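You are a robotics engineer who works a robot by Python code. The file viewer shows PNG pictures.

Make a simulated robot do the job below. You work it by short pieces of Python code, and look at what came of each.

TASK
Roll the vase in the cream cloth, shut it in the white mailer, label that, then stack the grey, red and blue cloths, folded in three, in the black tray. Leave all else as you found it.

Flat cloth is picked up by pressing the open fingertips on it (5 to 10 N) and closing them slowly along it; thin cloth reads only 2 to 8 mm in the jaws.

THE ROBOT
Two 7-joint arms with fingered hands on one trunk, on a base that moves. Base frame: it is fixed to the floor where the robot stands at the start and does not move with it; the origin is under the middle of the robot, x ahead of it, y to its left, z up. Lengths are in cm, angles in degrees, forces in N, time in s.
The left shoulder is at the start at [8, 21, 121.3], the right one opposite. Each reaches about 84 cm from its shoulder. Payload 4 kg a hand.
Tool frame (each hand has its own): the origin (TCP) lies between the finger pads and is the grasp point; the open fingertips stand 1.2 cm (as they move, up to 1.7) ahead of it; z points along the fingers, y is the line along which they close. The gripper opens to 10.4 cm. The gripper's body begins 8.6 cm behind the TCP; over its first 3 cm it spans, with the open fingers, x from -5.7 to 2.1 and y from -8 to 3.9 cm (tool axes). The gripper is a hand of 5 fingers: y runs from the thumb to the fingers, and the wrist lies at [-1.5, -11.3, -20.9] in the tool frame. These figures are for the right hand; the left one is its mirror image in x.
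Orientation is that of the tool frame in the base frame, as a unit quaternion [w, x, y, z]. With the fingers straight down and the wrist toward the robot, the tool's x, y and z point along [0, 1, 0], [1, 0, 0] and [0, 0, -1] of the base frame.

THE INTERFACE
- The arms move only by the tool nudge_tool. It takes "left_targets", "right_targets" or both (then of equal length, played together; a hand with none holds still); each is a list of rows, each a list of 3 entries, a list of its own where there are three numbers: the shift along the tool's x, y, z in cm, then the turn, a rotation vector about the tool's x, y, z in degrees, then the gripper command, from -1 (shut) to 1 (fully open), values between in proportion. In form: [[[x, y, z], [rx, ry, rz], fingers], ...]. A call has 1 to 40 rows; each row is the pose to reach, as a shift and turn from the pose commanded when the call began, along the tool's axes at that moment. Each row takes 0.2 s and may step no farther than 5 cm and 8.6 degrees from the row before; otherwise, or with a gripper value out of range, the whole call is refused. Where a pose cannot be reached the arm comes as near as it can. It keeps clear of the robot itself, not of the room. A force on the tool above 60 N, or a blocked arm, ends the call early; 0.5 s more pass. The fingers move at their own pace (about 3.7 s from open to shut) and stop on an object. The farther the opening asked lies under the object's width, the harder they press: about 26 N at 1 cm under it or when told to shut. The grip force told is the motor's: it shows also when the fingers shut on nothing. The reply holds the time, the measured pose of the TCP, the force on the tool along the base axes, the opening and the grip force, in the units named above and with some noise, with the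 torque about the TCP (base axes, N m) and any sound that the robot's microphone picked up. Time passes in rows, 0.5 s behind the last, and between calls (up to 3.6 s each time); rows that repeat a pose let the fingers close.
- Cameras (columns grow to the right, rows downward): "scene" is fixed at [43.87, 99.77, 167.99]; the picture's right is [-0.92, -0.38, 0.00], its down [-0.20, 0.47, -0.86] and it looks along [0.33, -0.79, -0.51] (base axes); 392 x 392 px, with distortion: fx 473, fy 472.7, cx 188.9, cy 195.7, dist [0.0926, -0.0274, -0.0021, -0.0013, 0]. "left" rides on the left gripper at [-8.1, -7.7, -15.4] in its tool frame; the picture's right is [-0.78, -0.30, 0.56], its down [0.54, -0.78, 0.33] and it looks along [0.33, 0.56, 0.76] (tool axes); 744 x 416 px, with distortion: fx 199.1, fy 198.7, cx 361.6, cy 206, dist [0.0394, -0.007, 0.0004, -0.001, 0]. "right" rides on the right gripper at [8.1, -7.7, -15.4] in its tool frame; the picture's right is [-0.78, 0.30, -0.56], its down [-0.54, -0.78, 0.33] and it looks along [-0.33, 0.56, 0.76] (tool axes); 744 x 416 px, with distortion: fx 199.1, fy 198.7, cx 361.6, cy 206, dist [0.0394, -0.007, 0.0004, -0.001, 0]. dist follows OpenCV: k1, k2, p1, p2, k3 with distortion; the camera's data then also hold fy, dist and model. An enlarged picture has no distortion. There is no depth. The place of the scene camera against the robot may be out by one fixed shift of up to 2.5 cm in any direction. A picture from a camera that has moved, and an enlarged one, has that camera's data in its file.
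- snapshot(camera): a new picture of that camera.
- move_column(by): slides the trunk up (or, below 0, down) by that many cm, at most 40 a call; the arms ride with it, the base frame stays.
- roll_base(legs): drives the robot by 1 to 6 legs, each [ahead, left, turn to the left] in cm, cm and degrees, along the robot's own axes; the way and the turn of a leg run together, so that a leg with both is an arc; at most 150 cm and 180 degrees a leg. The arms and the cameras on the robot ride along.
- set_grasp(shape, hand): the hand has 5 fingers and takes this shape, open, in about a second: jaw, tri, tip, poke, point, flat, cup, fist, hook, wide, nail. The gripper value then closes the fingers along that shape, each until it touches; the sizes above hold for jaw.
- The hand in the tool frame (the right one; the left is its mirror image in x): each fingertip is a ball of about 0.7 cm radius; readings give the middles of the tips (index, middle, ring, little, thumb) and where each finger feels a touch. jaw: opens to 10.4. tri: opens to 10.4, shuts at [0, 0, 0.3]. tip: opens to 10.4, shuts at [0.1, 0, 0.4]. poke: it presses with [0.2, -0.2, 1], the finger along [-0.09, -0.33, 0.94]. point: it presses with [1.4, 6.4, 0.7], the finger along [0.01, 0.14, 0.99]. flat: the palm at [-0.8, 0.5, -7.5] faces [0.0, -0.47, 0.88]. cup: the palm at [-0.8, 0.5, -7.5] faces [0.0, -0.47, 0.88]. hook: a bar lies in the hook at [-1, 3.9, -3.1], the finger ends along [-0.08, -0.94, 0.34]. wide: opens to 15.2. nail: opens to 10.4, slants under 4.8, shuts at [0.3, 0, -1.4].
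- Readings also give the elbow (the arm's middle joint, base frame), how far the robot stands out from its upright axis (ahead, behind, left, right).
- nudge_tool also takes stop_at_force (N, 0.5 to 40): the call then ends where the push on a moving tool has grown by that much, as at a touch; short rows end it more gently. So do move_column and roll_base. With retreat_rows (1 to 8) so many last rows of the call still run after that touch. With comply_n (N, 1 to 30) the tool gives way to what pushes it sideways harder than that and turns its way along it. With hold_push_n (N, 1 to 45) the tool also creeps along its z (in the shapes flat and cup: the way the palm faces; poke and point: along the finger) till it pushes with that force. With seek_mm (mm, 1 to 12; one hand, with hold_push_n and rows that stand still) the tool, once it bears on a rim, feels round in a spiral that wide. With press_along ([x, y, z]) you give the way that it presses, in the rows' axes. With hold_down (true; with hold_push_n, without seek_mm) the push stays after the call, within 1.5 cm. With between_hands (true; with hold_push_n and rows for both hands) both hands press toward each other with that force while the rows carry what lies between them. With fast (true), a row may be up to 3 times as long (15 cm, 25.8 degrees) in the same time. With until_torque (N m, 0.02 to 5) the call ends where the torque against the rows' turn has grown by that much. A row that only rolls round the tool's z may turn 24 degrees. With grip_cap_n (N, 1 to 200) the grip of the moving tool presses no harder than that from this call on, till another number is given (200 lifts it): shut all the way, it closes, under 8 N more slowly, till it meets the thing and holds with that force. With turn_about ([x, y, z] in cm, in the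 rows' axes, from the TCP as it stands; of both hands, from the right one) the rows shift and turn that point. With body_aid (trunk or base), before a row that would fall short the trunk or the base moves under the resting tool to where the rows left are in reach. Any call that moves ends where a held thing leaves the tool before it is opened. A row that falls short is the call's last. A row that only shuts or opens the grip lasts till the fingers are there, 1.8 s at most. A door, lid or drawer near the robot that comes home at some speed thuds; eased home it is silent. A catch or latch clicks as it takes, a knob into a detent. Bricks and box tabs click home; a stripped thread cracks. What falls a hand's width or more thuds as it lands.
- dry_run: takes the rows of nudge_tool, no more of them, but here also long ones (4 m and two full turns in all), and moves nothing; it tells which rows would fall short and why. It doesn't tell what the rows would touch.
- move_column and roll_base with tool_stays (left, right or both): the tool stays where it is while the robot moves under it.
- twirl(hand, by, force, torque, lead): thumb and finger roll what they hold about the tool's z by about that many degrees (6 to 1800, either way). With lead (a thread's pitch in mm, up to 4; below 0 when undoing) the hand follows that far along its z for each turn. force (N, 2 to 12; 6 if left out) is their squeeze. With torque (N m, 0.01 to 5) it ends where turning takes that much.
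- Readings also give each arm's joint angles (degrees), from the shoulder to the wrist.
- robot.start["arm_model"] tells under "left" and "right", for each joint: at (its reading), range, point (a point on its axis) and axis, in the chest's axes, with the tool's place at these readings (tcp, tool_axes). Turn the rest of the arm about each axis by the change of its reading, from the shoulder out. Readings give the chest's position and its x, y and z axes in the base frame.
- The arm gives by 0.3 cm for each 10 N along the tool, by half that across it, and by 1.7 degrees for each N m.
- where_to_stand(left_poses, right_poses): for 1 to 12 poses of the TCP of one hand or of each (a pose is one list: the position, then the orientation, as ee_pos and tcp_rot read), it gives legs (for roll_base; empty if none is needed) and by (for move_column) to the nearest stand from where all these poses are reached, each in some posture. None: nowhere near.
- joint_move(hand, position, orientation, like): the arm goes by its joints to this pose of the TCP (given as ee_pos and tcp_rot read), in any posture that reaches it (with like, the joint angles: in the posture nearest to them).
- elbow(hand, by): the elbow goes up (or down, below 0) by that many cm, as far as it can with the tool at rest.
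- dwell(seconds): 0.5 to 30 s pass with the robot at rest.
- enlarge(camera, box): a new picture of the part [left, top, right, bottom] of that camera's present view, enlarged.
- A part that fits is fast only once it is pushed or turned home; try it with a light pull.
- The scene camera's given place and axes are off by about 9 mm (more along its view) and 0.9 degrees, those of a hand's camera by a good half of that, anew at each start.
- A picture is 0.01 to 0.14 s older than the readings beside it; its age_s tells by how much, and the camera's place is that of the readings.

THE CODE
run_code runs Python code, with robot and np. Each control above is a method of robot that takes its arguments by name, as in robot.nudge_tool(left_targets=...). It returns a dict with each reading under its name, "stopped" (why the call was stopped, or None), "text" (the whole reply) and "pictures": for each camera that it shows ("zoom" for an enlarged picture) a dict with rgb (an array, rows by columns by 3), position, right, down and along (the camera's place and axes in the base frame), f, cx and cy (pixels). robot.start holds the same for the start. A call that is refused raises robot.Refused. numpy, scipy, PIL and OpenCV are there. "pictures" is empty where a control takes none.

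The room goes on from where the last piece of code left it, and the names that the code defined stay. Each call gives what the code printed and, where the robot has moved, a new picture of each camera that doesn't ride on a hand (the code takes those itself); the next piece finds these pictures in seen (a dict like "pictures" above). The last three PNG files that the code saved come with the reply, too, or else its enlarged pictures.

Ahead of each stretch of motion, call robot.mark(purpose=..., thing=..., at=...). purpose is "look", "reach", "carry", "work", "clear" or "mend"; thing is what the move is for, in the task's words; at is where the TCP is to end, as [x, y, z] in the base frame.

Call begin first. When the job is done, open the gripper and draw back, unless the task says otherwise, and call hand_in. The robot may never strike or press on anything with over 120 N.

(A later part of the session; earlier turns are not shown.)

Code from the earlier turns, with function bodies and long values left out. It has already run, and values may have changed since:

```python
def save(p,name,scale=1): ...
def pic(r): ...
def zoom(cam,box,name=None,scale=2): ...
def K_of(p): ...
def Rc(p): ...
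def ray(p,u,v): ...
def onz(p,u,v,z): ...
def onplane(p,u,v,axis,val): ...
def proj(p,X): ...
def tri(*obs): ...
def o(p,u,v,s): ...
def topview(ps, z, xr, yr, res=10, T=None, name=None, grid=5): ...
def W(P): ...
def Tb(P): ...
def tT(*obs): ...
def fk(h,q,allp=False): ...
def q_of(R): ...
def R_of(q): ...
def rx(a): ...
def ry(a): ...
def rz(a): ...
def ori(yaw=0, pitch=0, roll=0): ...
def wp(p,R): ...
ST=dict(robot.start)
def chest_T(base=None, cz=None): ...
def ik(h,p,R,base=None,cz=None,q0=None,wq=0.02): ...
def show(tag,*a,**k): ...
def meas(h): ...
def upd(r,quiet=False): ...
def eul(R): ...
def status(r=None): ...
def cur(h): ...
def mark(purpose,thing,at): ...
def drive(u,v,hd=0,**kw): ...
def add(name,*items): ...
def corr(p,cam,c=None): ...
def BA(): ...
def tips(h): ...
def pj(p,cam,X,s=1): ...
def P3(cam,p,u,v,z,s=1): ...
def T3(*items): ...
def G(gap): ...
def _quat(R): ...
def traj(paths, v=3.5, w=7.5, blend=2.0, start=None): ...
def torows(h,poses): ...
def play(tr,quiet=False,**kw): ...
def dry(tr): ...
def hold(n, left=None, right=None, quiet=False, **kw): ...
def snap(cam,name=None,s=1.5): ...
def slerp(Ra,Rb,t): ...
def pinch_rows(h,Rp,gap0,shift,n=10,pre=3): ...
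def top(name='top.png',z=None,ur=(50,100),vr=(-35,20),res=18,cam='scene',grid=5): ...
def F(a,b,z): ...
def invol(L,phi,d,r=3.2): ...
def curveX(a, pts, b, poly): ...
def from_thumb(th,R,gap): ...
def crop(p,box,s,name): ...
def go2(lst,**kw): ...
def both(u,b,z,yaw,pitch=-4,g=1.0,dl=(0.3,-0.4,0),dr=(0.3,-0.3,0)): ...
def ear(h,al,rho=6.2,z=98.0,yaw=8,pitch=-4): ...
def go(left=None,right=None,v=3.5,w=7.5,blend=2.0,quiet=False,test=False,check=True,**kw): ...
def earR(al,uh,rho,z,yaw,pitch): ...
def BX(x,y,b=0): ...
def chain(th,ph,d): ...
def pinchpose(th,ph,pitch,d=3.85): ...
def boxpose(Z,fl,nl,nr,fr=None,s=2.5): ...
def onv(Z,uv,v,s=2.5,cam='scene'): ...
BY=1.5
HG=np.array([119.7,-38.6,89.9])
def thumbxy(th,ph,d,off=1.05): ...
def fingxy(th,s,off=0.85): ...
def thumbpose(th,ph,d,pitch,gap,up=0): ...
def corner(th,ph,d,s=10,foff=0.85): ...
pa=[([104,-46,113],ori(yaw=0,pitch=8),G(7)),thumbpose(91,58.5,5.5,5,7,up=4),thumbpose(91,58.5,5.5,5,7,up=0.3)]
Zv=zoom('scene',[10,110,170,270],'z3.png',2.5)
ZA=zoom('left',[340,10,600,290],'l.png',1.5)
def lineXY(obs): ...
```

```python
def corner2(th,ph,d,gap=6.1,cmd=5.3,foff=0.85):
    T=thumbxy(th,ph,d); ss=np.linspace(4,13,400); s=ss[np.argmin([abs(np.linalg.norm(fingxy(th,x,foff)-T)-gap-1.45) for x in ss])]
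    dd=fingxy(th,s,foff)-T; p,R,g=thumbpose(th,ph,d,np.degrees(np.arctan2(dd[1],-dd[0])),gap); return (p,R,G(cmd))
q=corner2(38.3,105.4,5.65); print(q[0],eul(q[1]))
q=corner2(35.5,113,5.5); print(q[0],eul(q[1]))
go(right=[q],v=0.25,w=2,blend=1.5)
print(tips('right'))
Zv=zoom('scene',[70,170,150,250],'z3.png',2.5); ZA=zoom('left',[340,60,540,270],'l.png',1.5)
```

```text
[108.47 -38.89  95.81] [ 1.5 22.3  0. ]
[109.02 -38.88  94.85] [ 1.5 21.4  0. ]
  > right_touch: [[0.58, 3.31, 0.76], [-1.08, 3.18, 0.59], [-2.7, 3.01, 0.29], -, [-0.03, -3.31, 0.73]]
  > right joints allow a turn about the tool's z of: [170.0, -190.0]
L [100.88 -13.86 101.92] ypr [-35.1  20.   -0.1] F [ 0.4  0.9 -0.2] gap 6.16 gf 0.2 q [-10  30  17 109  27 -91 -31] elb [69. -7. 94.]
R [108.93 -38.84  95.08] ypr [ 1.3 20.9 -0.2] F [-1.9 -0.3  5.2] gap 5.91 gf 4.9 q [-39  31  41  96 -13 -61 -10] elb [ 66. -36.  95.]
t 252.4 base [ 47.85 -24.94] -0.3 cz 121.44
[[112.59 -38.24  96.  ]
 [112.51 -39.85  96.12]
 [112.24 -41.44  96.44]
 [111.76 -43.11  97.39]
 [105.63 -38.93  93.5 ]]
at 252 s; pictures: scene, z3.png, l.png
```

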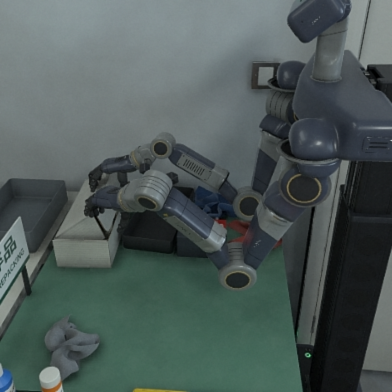

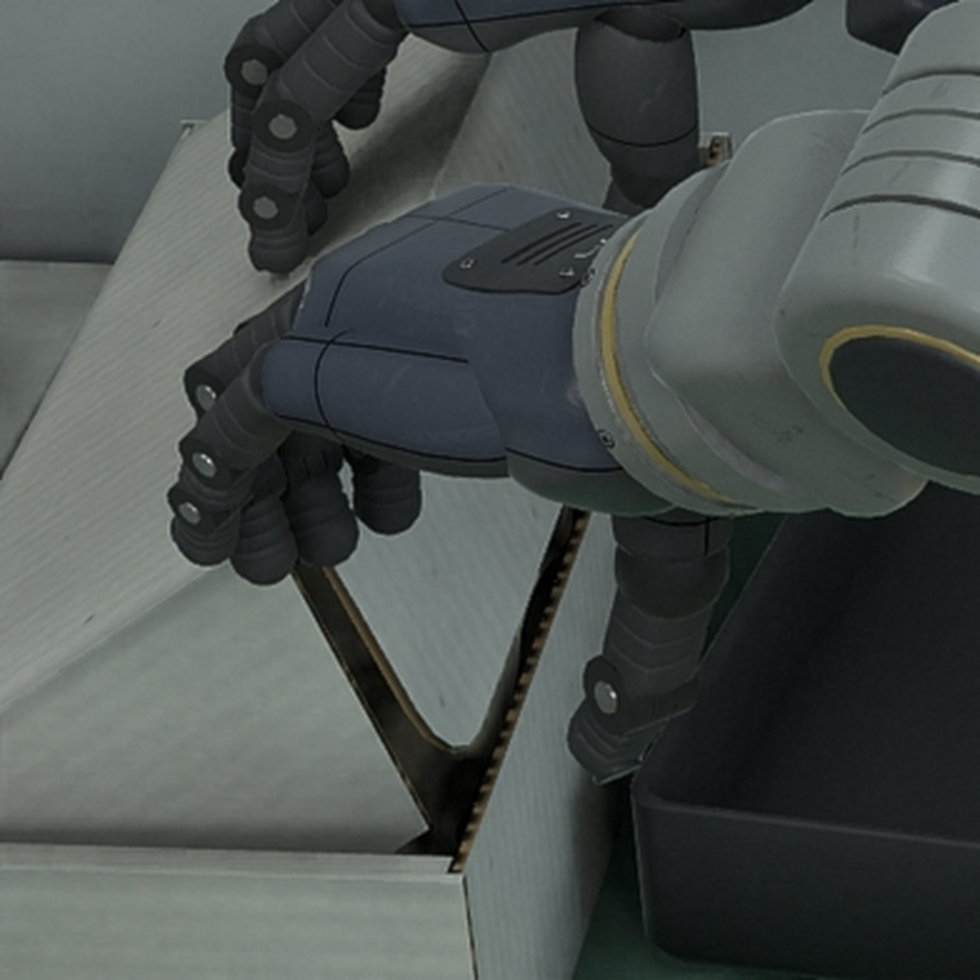

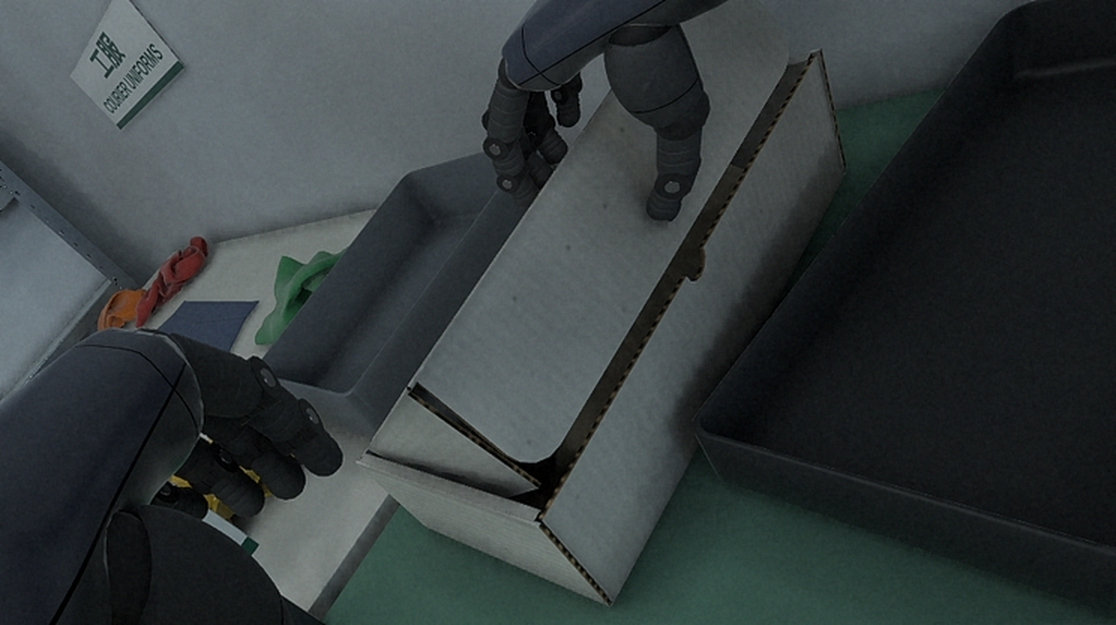

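```python
def bxy(P): 
    q=rz(-BY)@(np.array(P)-HG); return np.array([-q[0],q[2],q[1]])
ec=T3(('scene',Zv,430,828,2.5),('left',ZA,541,486,1.5)); print('ear corner',bxy(ec[0]),ec[1])
nl=T3(('scene',Zv,462,875,2.5),('left',ZA,541,522,1.5)); print('NL outer',bxy(nl[0]),nl[1])
print('crease L',bxy(onv(ZA,(415,383),-22.6,1.5,'left')),'FL',bxy(P3('left',ZA,358,461,89.9,1.5)))
print('flap edge',lineXY([('scene',Zv,(480,728),2.5),('scene',Zv,(560,512),2.5),('left',ZA,(560,443),1.5),('left',ZA,(680,246),1.5)]))
print('wall inner top',lineXY([('scene',Zv,(466,832),2.5),('scene',Zv,(577,515),2.5),('left',ZA,(553,490),1.5),('left',ZA,(679,283),1.5)]))
```

```text
ear corner [13.82 -0.51 15.61] [0.15, 0.15]
NL outer [14.97 -0.44 17.48] [0.15, 0.15]
crease L [12.13  8.81 16.32] FL [-0.02  0.   17.81]
flap edge [15.28  2.05]
wall inner top [15.14  0.44]
at 252 s; pictures: none, as the robot has not moved
```

```python
q=corner2(35,120,5.6,gap=5.9,cmd=5.1); print(q[0],eul(q[1]))
go(right=[q],v=0.2,w=2,blend=1.5,quiet=True)
q=corner2(30,120,5.5,gap=5.9,cmd=5.1); print(q[0],eul(q[1]))
go(right=[q],v=0.2,w=2,blend=1.5,stop_at_force=8)
print(tips('right'))
Zv=zoom('scene',[70,170,150,250],'z3.png',2.5); ZA=zoom('left',[340,60,540,270],'l.png',1.5)
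```

```text
[109.49 -38.87  94.45] [ 1.5 22.9  0. ]
[109.18 -38.88  93.57] [ 1.5 26.6  0. ]
  > right_touch: [[0.62, 3.27, 0.72], [-1.09, 3.32, 0.54], [-2.7, 3.09, 0.27], -, [0.01, -3.29, 0.65]]
  > right joints allow a turn about the tool's z of: [180.0, -190.0]
L [100.89 -13.85 101.92] ypr [-35.1  20.   -0.1] F [ 0.6  0.9 -0.2] gap 6.16 gf 0.0 q [-10  30  17 109  27 -91 -31] elb [69. -7. 94.]
R [109.09 -38.83  93.9 ] ypr [ 1.4 26.6 -0.2] F [-1.6 -0.   7. ] gap 5.88 gf 4.7 q [-41  25  42  96 -10 -51  -8] elb [ 63. -38.  94.]
t 255.5 base [ 47.85 -24.94] -0.3 cz 121.44
[[112.62 -38.17  95.26]
 [112.55 -39.84  95.29]
 [112.42 -41.4   95.58]
 [111.68 -43.1   96.47]
 [105.96 -38.91  92.01]]
at 256 s; pictures: scene, z3.png, l.png
```

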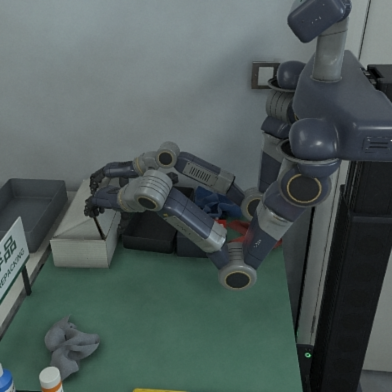

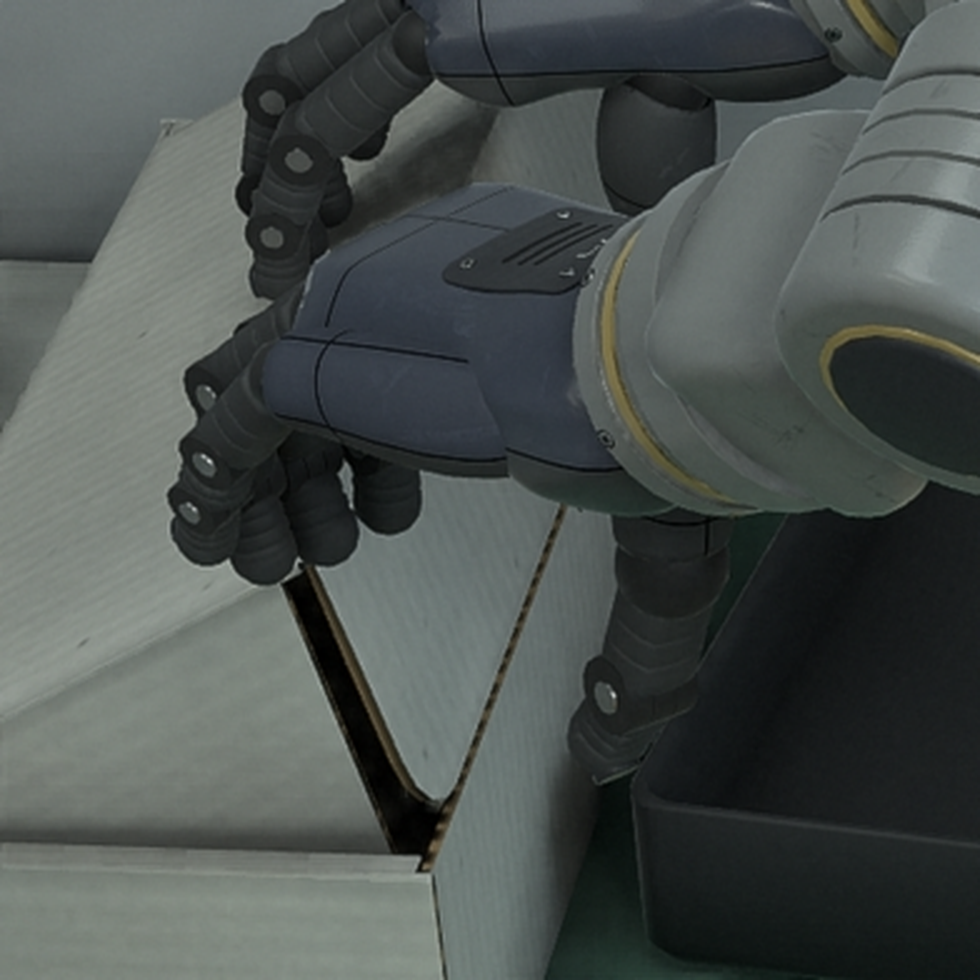

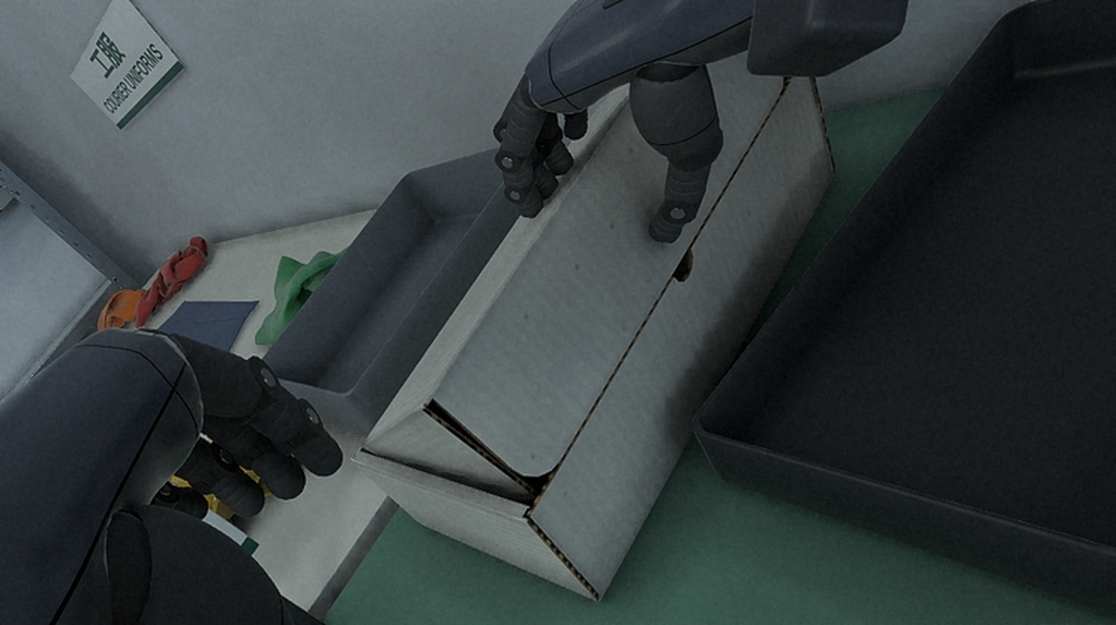

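```python
status()
import inspect
z1=zoom('scene',[70,170,150,250],'a.png',2.0)
z2=zoom('left',[340,60,540,270],'b.png',1.5)
p=snap('right','c.png',1.5)
```

```text
L [100.89 -13.85 101.92] ypr [-35.1  20.   -0.1] F [ 0.6  0.9 -0.2] gap 6.16 gf 0.0 q [-10  30  17 109  27 -91 -31] elb [69. -7. 94.]
R [109.09 -38.83  93.9 ] ypr [ 1.4 26.6 -0.2] F [-1.6 -0.   7. ] gap 5.88 gf 4.7 q [-41  25  42  96 -10 -51  -8] elb [ 63. -38.  94.]
t 255.5 base [ 47.85 -24.94] -0.3 cz 121.44
at 256 s; pictures: a.png, b.png, c.png
```

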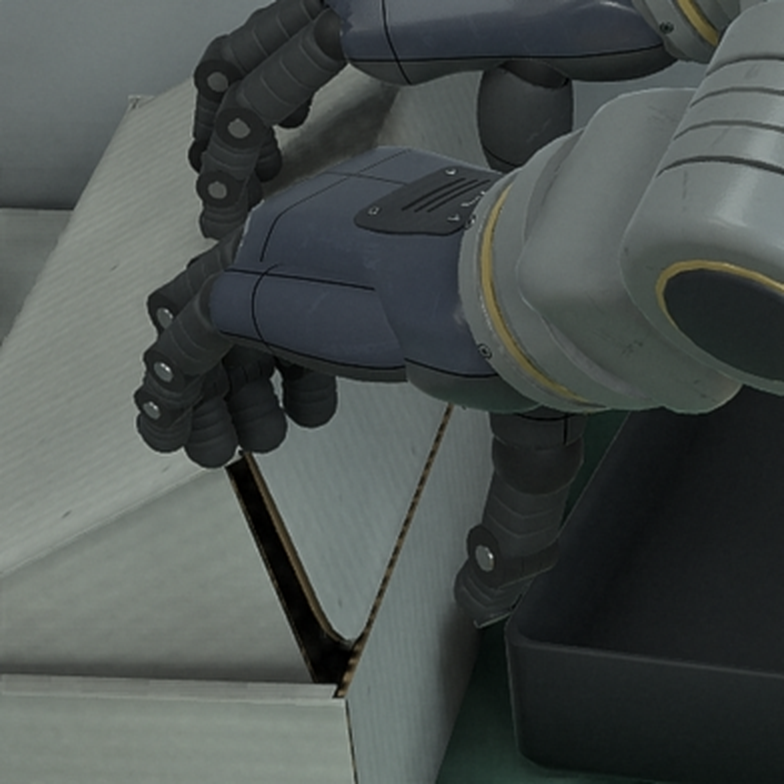

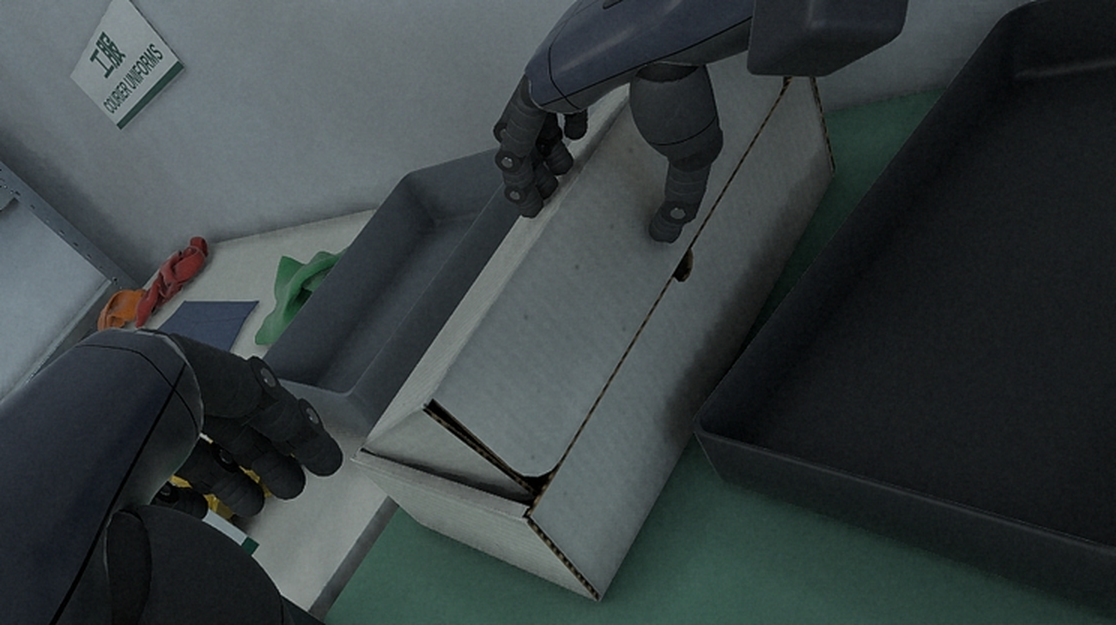

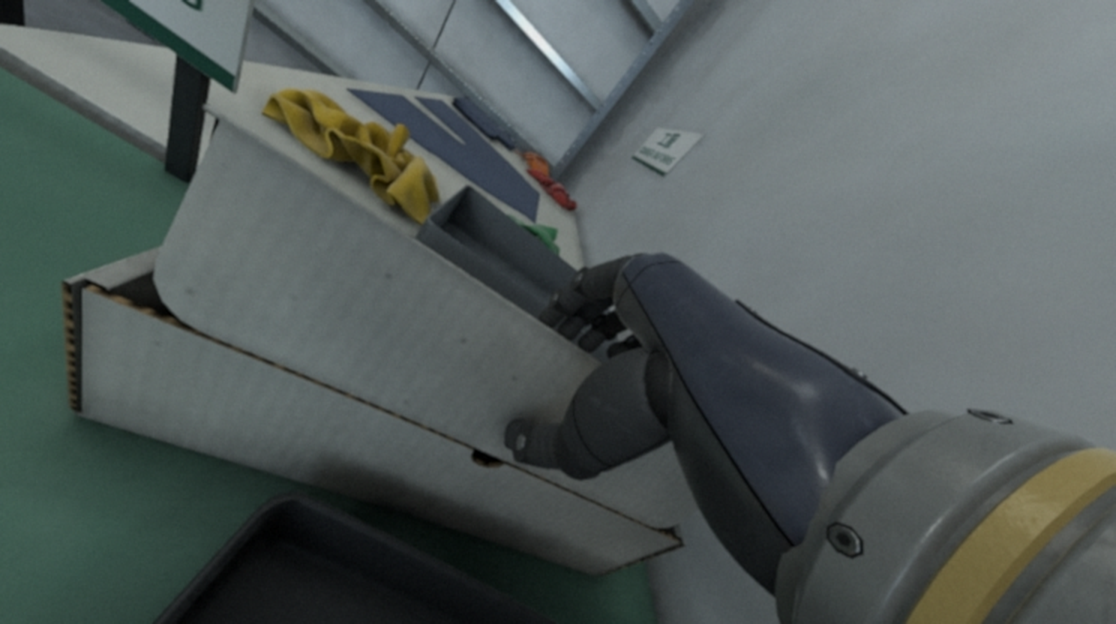

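```python
z1=zoom('left',[420,140,500,210],'a.png',1.3)
z2=zoom('right',[280,270,380,340],'b.png',1.3)
z3=zoom('right',[30,150,160,250],'c.png',1.3)
print(HG,BY,cur('right')[0])
for th,ph,d in((31,120,5.8),(28,118,5.5),(25,115,5),(22,112,4)):
    p,R,g=corner2(th,ph,d,5.9,5.1); print(th,ph,d,p.round(2),BX(*thumbxy(th,ph,d)).round(2),BX(*chain(th,ph,8)).round(2))
```

```text
[119.7 -38.6  89.9] 1.5 [109.18 -38.88  93.57]
31 120 5.8 [109.11 -38.88  93.66] [106.04 -38.96  91.64] [107.05 -38.93  89.42]
28 118 5.5 [108.84 -38.88  93.28] [105.76 -38.96  91.25] [106.81 -38.94  88.75]
25 115 5 [108.56 -38.89  92.98] [105.42 -38.97  91.07] [106.47 -38.95  88.07]
22 112 4 [108.47 -38.89  92.88] [105.12 -38.98  91.37] [106.17 -38.95  87.37]
at 256 s; pictures: a.png, b.png, c.png
```

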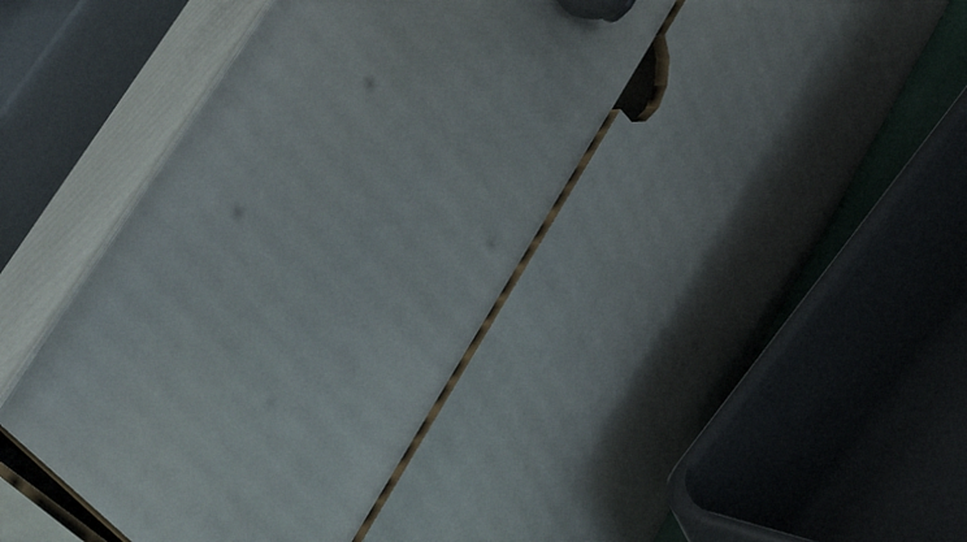

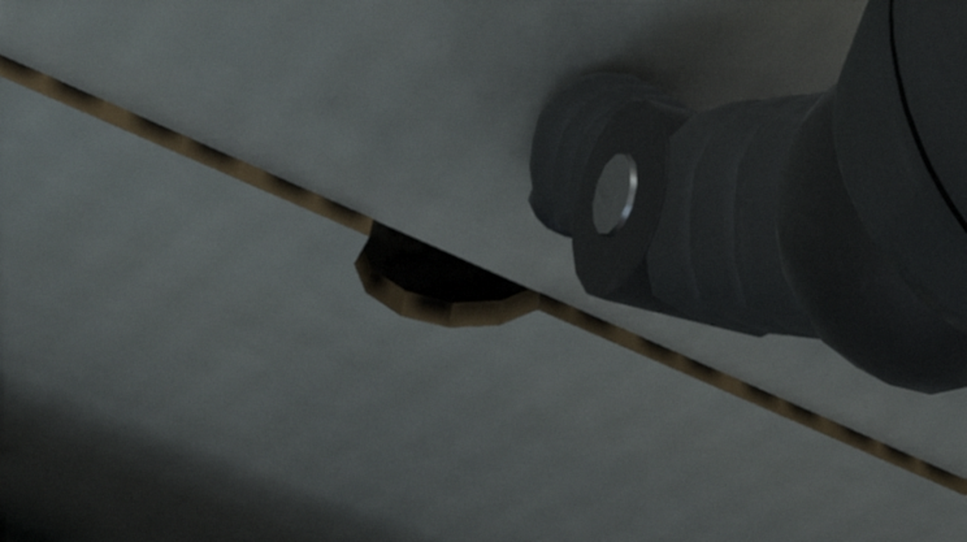

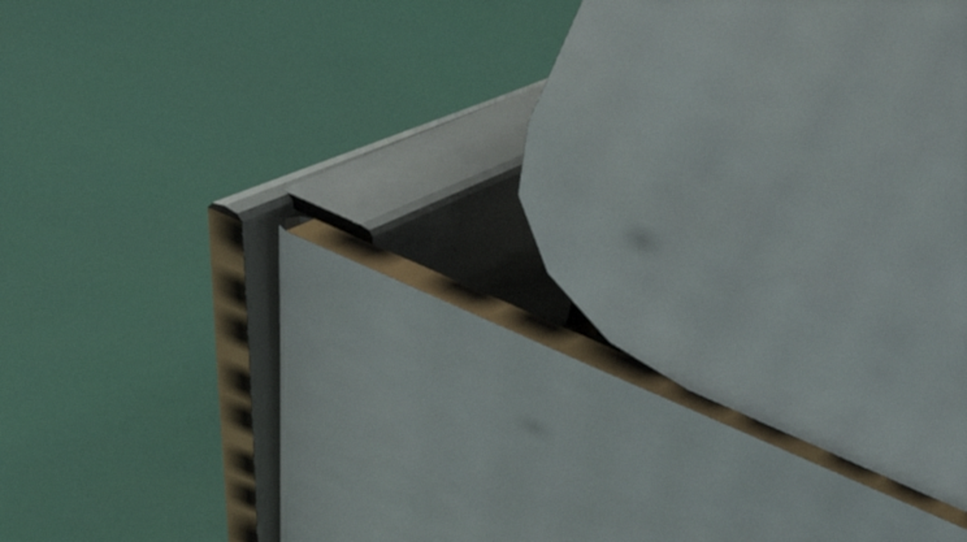

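```python
z1=zoom('left',[400,195,460,245],'a.png',1.3)
z2=zoom('scene',[88,210,118,245],'b.png',2)
print(tips('right').round(2) if hasattr(tips('right'),'round') else tips('right'))
print(ST['text'] if isinstance(ST,dict) and 'text' in ST else ST)
```

```text
[[112.62 -38.17  95.26]
 [112.55 -39.84  95.29]
 [112.42 -41.4   95.58]
 [111.68 -43.1   96.47]
 [105.96 -38.91  92.01]]
time_s: 255.5
left_ee_pos: [100.39, 17.13, 101.92]
left_tcp_rot: [0.141, 0.795, 0.582, 0.102]
left_force: [0.3, 1.0, -0.2]
left_moment: [-0.22, 0.06, -0.48]
left_finger_gap: 6.16
left_finger_force: 0.0
left_shape: jaw
left_fingertips: [[-0.57, 3.72, 0.51], [1.02, 3.79, 0.45], [2.68, 3.74, 0.11], [4.2, 3.97, -1.27], [0.0, -3.75, 0.3]]
left_joint angles: [-10.3, 30.0, 16.8, 108.6, 26.7, -90.9, -30.7]
left_elbow: [67.6, 13.8, 94.5]
right_ee_pos: [115.72, -4.23, 93.9]
right_tcp_rot: [0.135, 0.566, 0.792, 0.186]
right_force: [-1.5, -0.5, 7.0]
right_moment: [0.05, 0.01, -0.02]
right_finger_gap: 5.88
right_finger_force: 4.7
right_shape: jaw
right_fingertips: [[0.57, 3.78, 0.37], [-1.09, 3.69, 0.3], [-2.65, 3.67, -0.03], [-4.34, 3.37, -1.17], [0.0, -3.65, 0.29]]
right_touch: [[0.62, 3.27, 0.72], [-1.09, 3.32, 0.54], [-2.7, 3.09, 0.27], -, [0.01, -3.29, 0.65]]
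right_joint angles: [-41.3, 24.8, 41.5, 96.2, -10.5, -50.9, -7.6]
right_elbow: [71.5, -17.1, 93.6]
right joints allow a turn about the tool's z of: [180.0, -190.0]
trunk travel left (down, up): [-58.9, 25.1]
robot x, y, heading: [53.14, -9.4, 17.2]
stands out: [67.0, 27.0, 28.0, 30.0]
chest position: [53.03, -9.63, 121.44]
chest axes: [[0.9542, 0.2991, -0.0013], [-0.2991, 0.9542, -0.0004], [0.0011, 0.0008, 1.0]]
at 256 s; pictures: a.png, b.png
```

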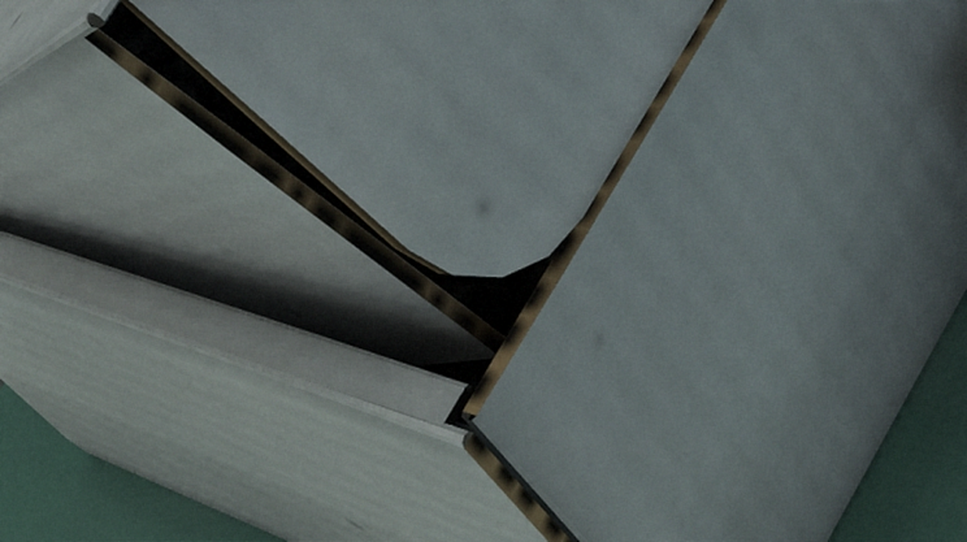

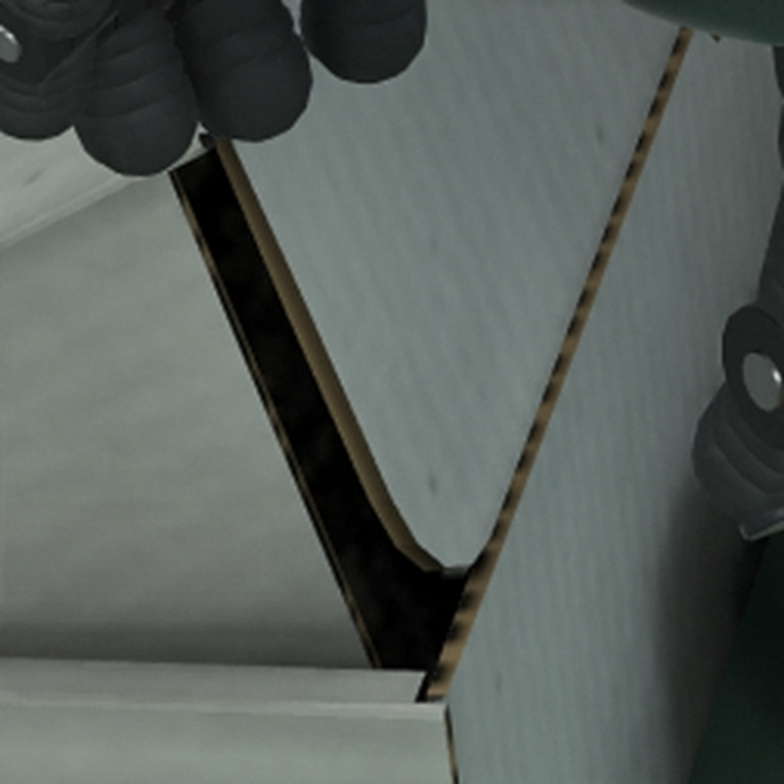

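```python
mark('work','mailer front flap',[109.5,-38.9,93.9])
p0,R0=cur('right')
y=R0[:,1]
rows=[]
for i in range(1,7):
    f=i/6
    rows.append((p0+np.array([0,0,0.35*min(1,2*f)])+y*0.35*f,R0,G(5.1-0.9*f)))
rows+=[rows[-1]]*2
r=play({'right':rows},grip_cap_n=25)
print(r['text'][:400])
z2=zoom('right',[250,250,400,350],'b.png',1.3)
z1=zoom('left',[400,140,500,245],'a.png',1.6)
```

```text
> right_touch: [[0.58, 3.3, 0.73], [-1.08, 3.31, 0.72], [-2.78, 2.99, 0.28], -, [0.01, -3.23, 0.71]]
  > right joints allow a turn about the tool's z of: [180.0, -190.0]
L [100.89 -13.86 101.92] ypr [-35.1  20.   -0.1] F [ 0.5  0.9 -0.1] gap 6.16 gf 0.0 q [-10  30  17 109  27 -91 -31] elb [69. -7. 94.]
R [109.32 -38.82  94.13] ypr [ 1.4 26.3 -0.1] F [-3.4  0.   3.9] gap 5.8 gf 5.3 q [-42  26  43  96 -11 -52  -9] elb [ 63. -37.  94.]
t 257.5 base [ 47.85 -24.94] -0.3 cz 121.34
time_s: 257.5
left_ee_pos: [100.39, 17.12, 101.92]
left_tcp_rot: [0.141, 0.795, 0.582, 0.102]
left_force: [0.2, 1.0, -0.1]
left_mean force: [0.12, 0.89, -0.21]
left_moment: [-0.2, 0.05, -0.46]
left_finger_gap: 6.16
left_finger_force: 0.0
left_shape: jaw
left_fingertips: [[-0.57, 3.72, 0.51], [1.02, 3.79, 0.45], [2.68, 3.74, 0.11], [4.2, 3.97, -1.27], [0.0, -3.75, 0.3]]
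left_joint angles: [-10.3, 3
at 258 s; pictures: scene, b.png, a.png
```

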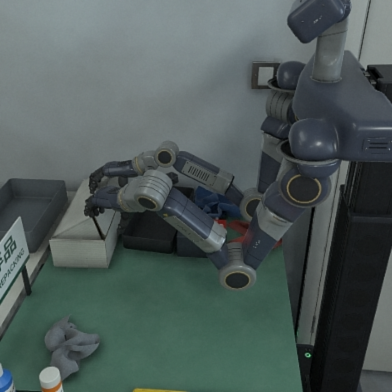

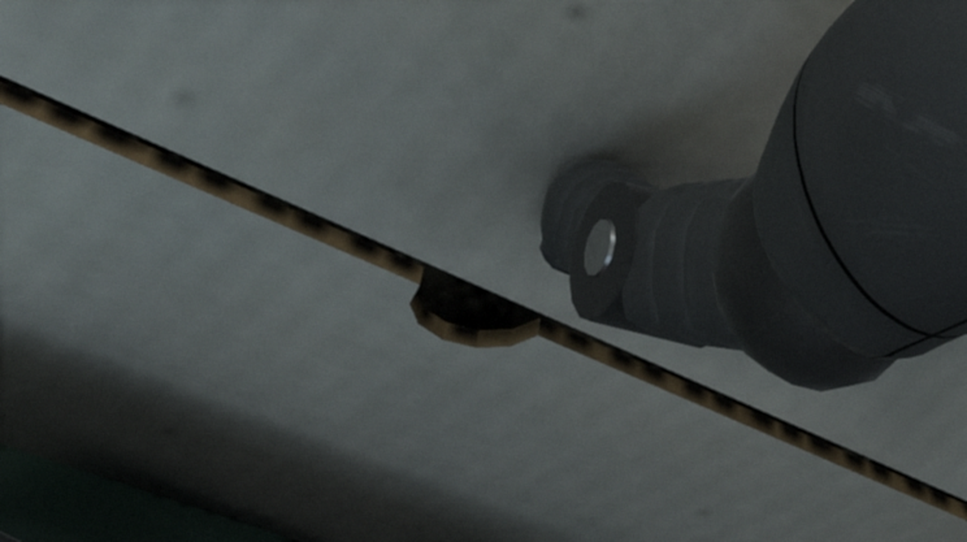

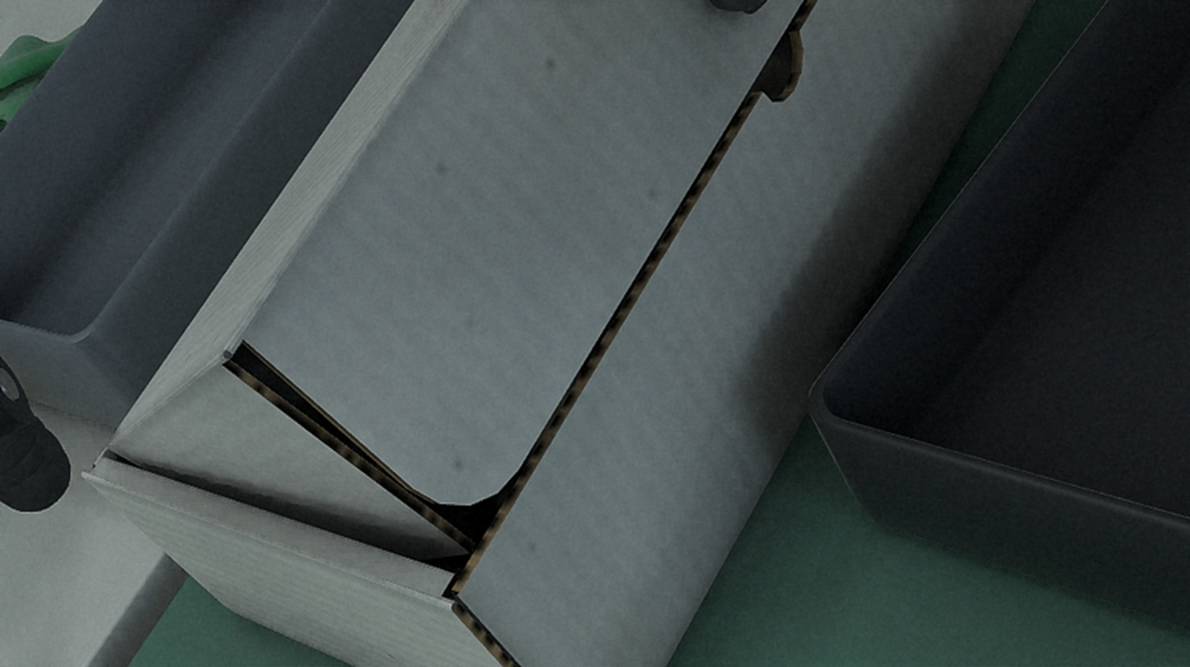

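```python
z1=zoom('left',[400,195,460,245],'a.png',1.3)
z2=zoom('scene',[88,210,118,245],'b.png',2)
z3=zoom('right',[30,150,160,250],'c.png',1.3)
```

```text
at 258 s; pictures: a.png, b.png, c.png
```

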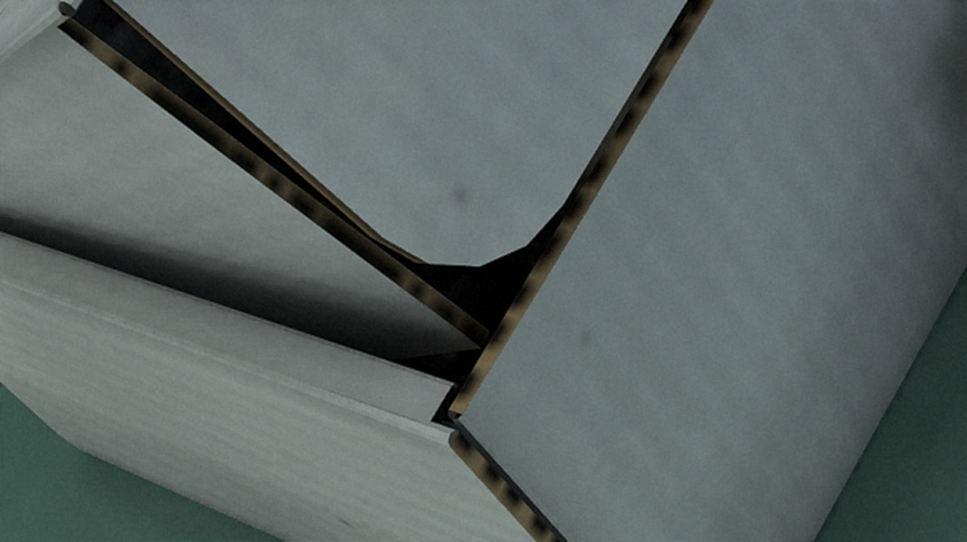

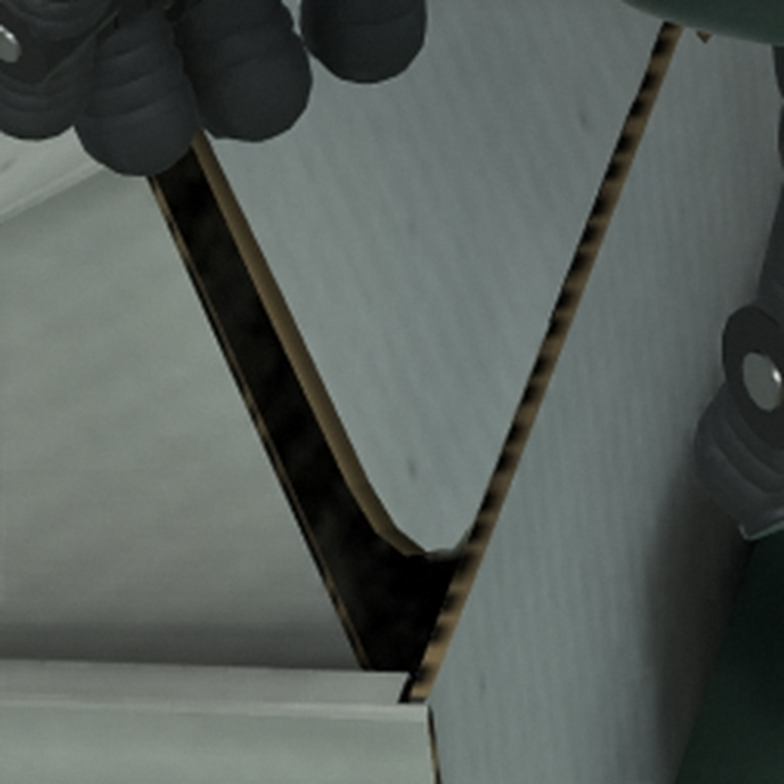

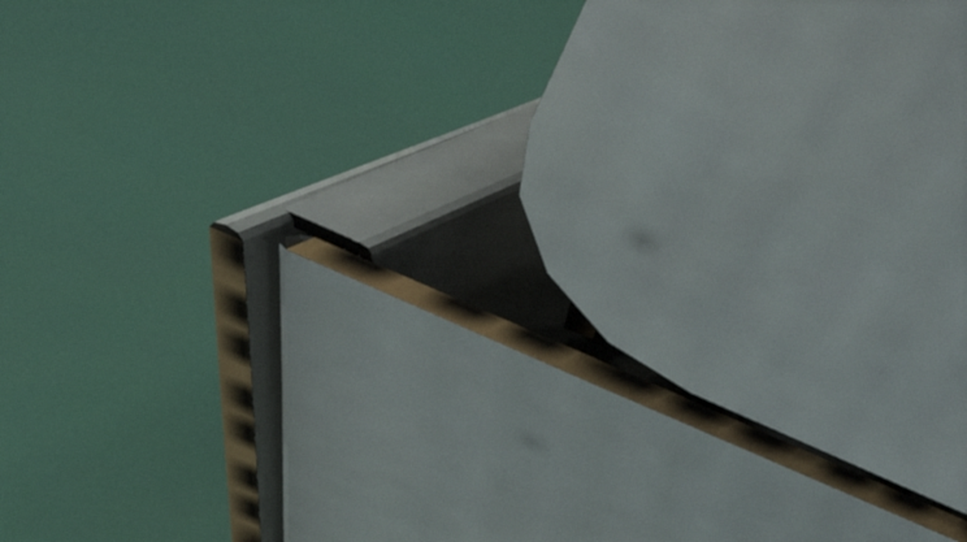

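```python
pr=snap('right','c.png',1.5)
z3=zoom('right',[30,150,160,250],'a.png',1.3)
z4=zoom('right',[390,320,490,400],'b.png',1.3)
```

```text
at 258 s; pictures: c.png, a.png, b.png
```

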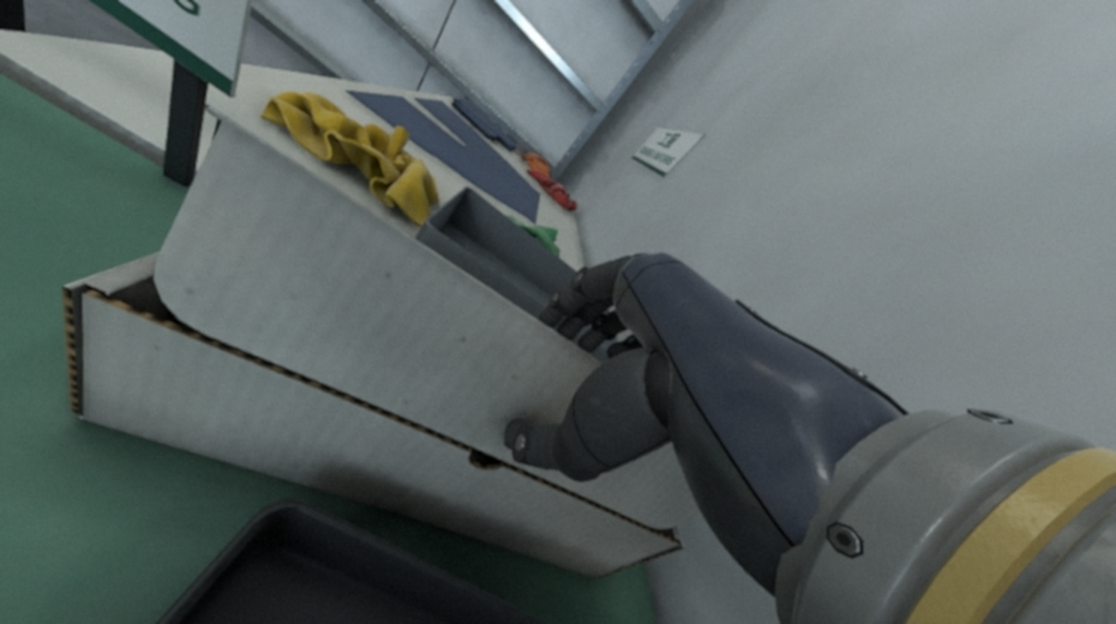

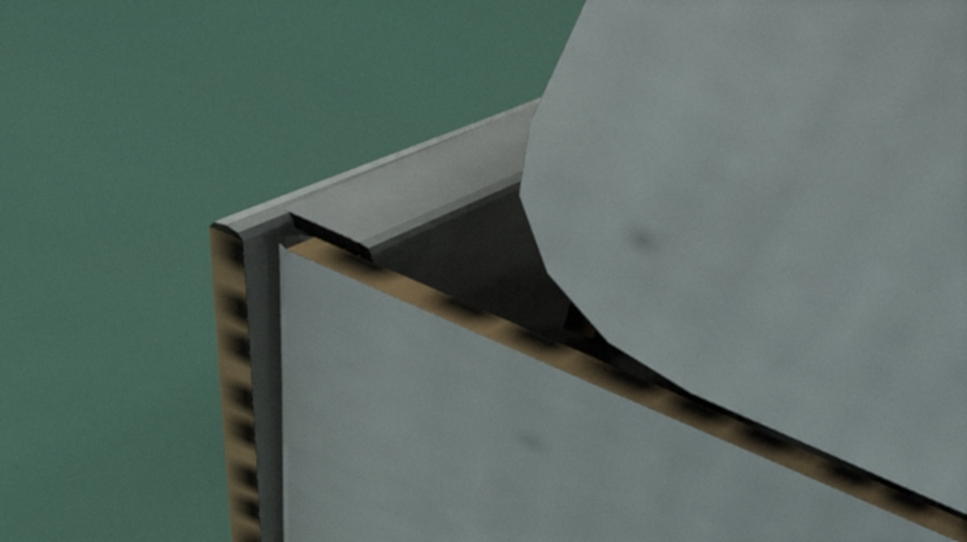

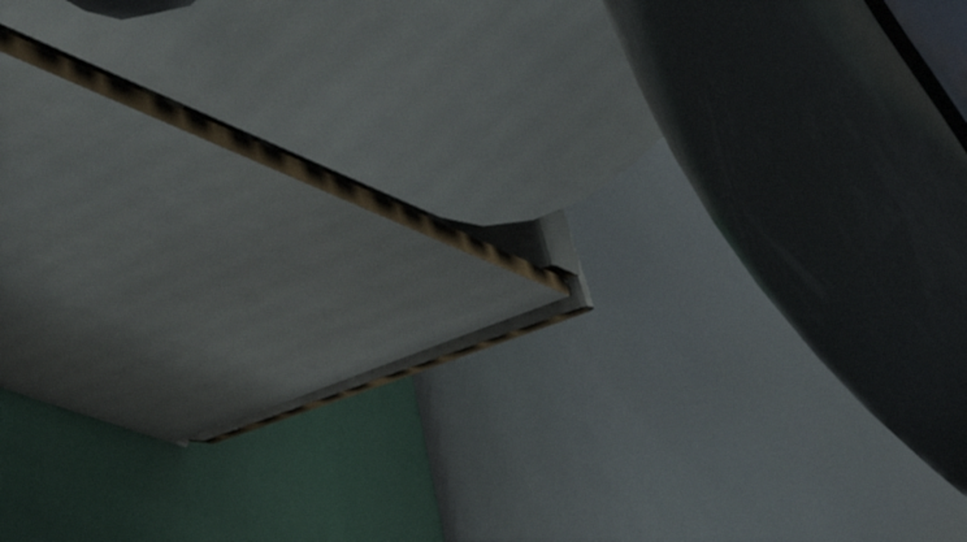

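```python
A=P3('right',z3,287,249,89.8,1.3); B=P3('right',z4,566,295,89.8,1.3); print(A.round(2),B.round(2),np.degrees(np.arctan2(B[0]-A[0],A[1]-B[1])))
th=tips('right')[4]; print(th)
def flap_u(v,z):  # ball-centre u that touches the flap
    return th[0]+(z-th[2])*0.29+(v-th[1])*(A[0]-B[0])/(A[1]-B[1])
RL=ori(-18,48); gapL=2.5
tl=np.array([[-0.57,1.93,0.5],[1.05,1.97,0.45],[2.68,1.97,0.1],[4.2,2.2,-1.27],[0,-1.97,0.3]])
off=tl@RL.T; print(off.round(2))
pL=np.array([104,-27.0,92.0-off[2][2]])
d=[flap_u(*(pL+x)[1:])-(pL+x)[0] for x in off]; print(np.round(d,2))
pL[0]+=min(d); print(pL.round(2),(pL+off).round(2))
print(go(left=[(pL+[-2.5,4,4],slerp(cur('left')[1],RL,0.7),G(gapL)),(pL+[-1,0,0],RL,G(gapL)),(pL+[0.4,0,0],None,None)],test=True))
show('x','left',pL,RL,(47.85,-24.94,-0.3),121.4,None) if False else None
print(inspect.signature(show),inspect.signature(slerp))
```

```text
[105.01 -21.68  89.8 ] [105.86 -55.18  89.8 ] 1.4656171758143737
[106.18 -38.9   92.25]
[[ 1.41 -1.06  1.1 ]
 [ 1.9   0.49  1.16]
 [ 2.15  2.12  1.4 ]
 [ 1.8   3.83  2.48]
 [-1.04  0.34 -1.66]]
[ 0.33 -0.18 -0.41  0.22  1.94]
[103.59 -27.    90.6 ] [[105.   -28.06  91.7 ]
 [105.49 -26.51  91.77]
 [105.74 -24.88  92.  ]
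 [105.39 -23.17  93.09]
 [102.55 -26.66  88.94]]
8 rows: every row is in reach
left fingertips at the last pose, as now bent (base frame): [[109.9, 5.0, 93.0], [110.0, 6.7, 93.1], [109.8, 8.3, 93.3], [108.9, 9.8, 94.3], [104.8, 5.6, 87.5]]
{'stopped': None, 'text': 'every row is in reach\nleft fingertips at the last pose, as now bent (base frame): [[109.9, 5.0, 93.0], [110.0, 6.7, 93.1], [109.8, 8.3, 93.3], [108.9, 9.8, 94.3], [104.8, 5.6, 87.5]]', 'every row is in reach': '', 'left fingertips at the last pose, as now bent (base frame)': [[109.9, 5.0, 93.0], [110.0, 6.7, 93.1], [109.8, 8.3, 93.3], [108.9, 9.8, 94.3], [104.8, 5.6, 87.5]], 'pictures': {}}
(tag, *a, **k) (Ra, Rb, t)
at 258 s; pictures: scene
```

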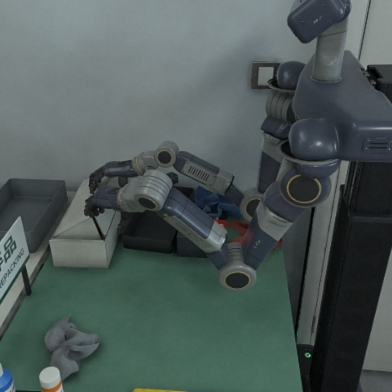

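```python
mark('reach','mailer front flap',pL)
r=go(left=[(pL+[-2.5,4,4],slerp(cur('left')[1],RL,0.7),G(gapL)),(pL+[-1.6,0,0],RL,G(gapL)),(pL+[-0.6,0,0],None,None)],v=[3,2,0.6])
print(tips('left').round(2))
z3=zoom('right',[30,150,260,300],'a.png',1.5)
z4=zoom('right',[250,250,400,350],'b.png',1.3)
```

```text
> right_touch: [[0.58, 3.35, 0.74], [-1.1, 3.32, 0.7], [-2.72, 3.02, 0.29], -, [0.01, -3.23, 0.73]]
  > left joints allow a turn about the tool's z of: [0.0, 0.0]
L [102.81 -26.9   90.5 ] ypr [-18.3  48.1   0. ] F [0.7 1.2 1. ] gap 2.27 gf 0.0 q [-37   3   9  92 -45 -14  44] elb [55. -4. 91.]
R [109.38 -38.82  94.16] ypr [ 1.3 26.3  0. ] F [-2.7  0.5  3.7] gap 5.82 gf 4.9 q [-42  26  43  96 -11 -52  -9] elb [ 64. -37.  94.]
t 260.1 base [ 47.85 -24.94] -0.3 cz 121.34
[[104.09 -27.87  91.64]
 [104.68 -26.34  91.73]
 [105.03 -24.78  91.92]
 [104.7  -22.94  92.94]
 [101.67 -26.53  88.83]]
at 260 s; pictures: scene, a.png, b.png
```

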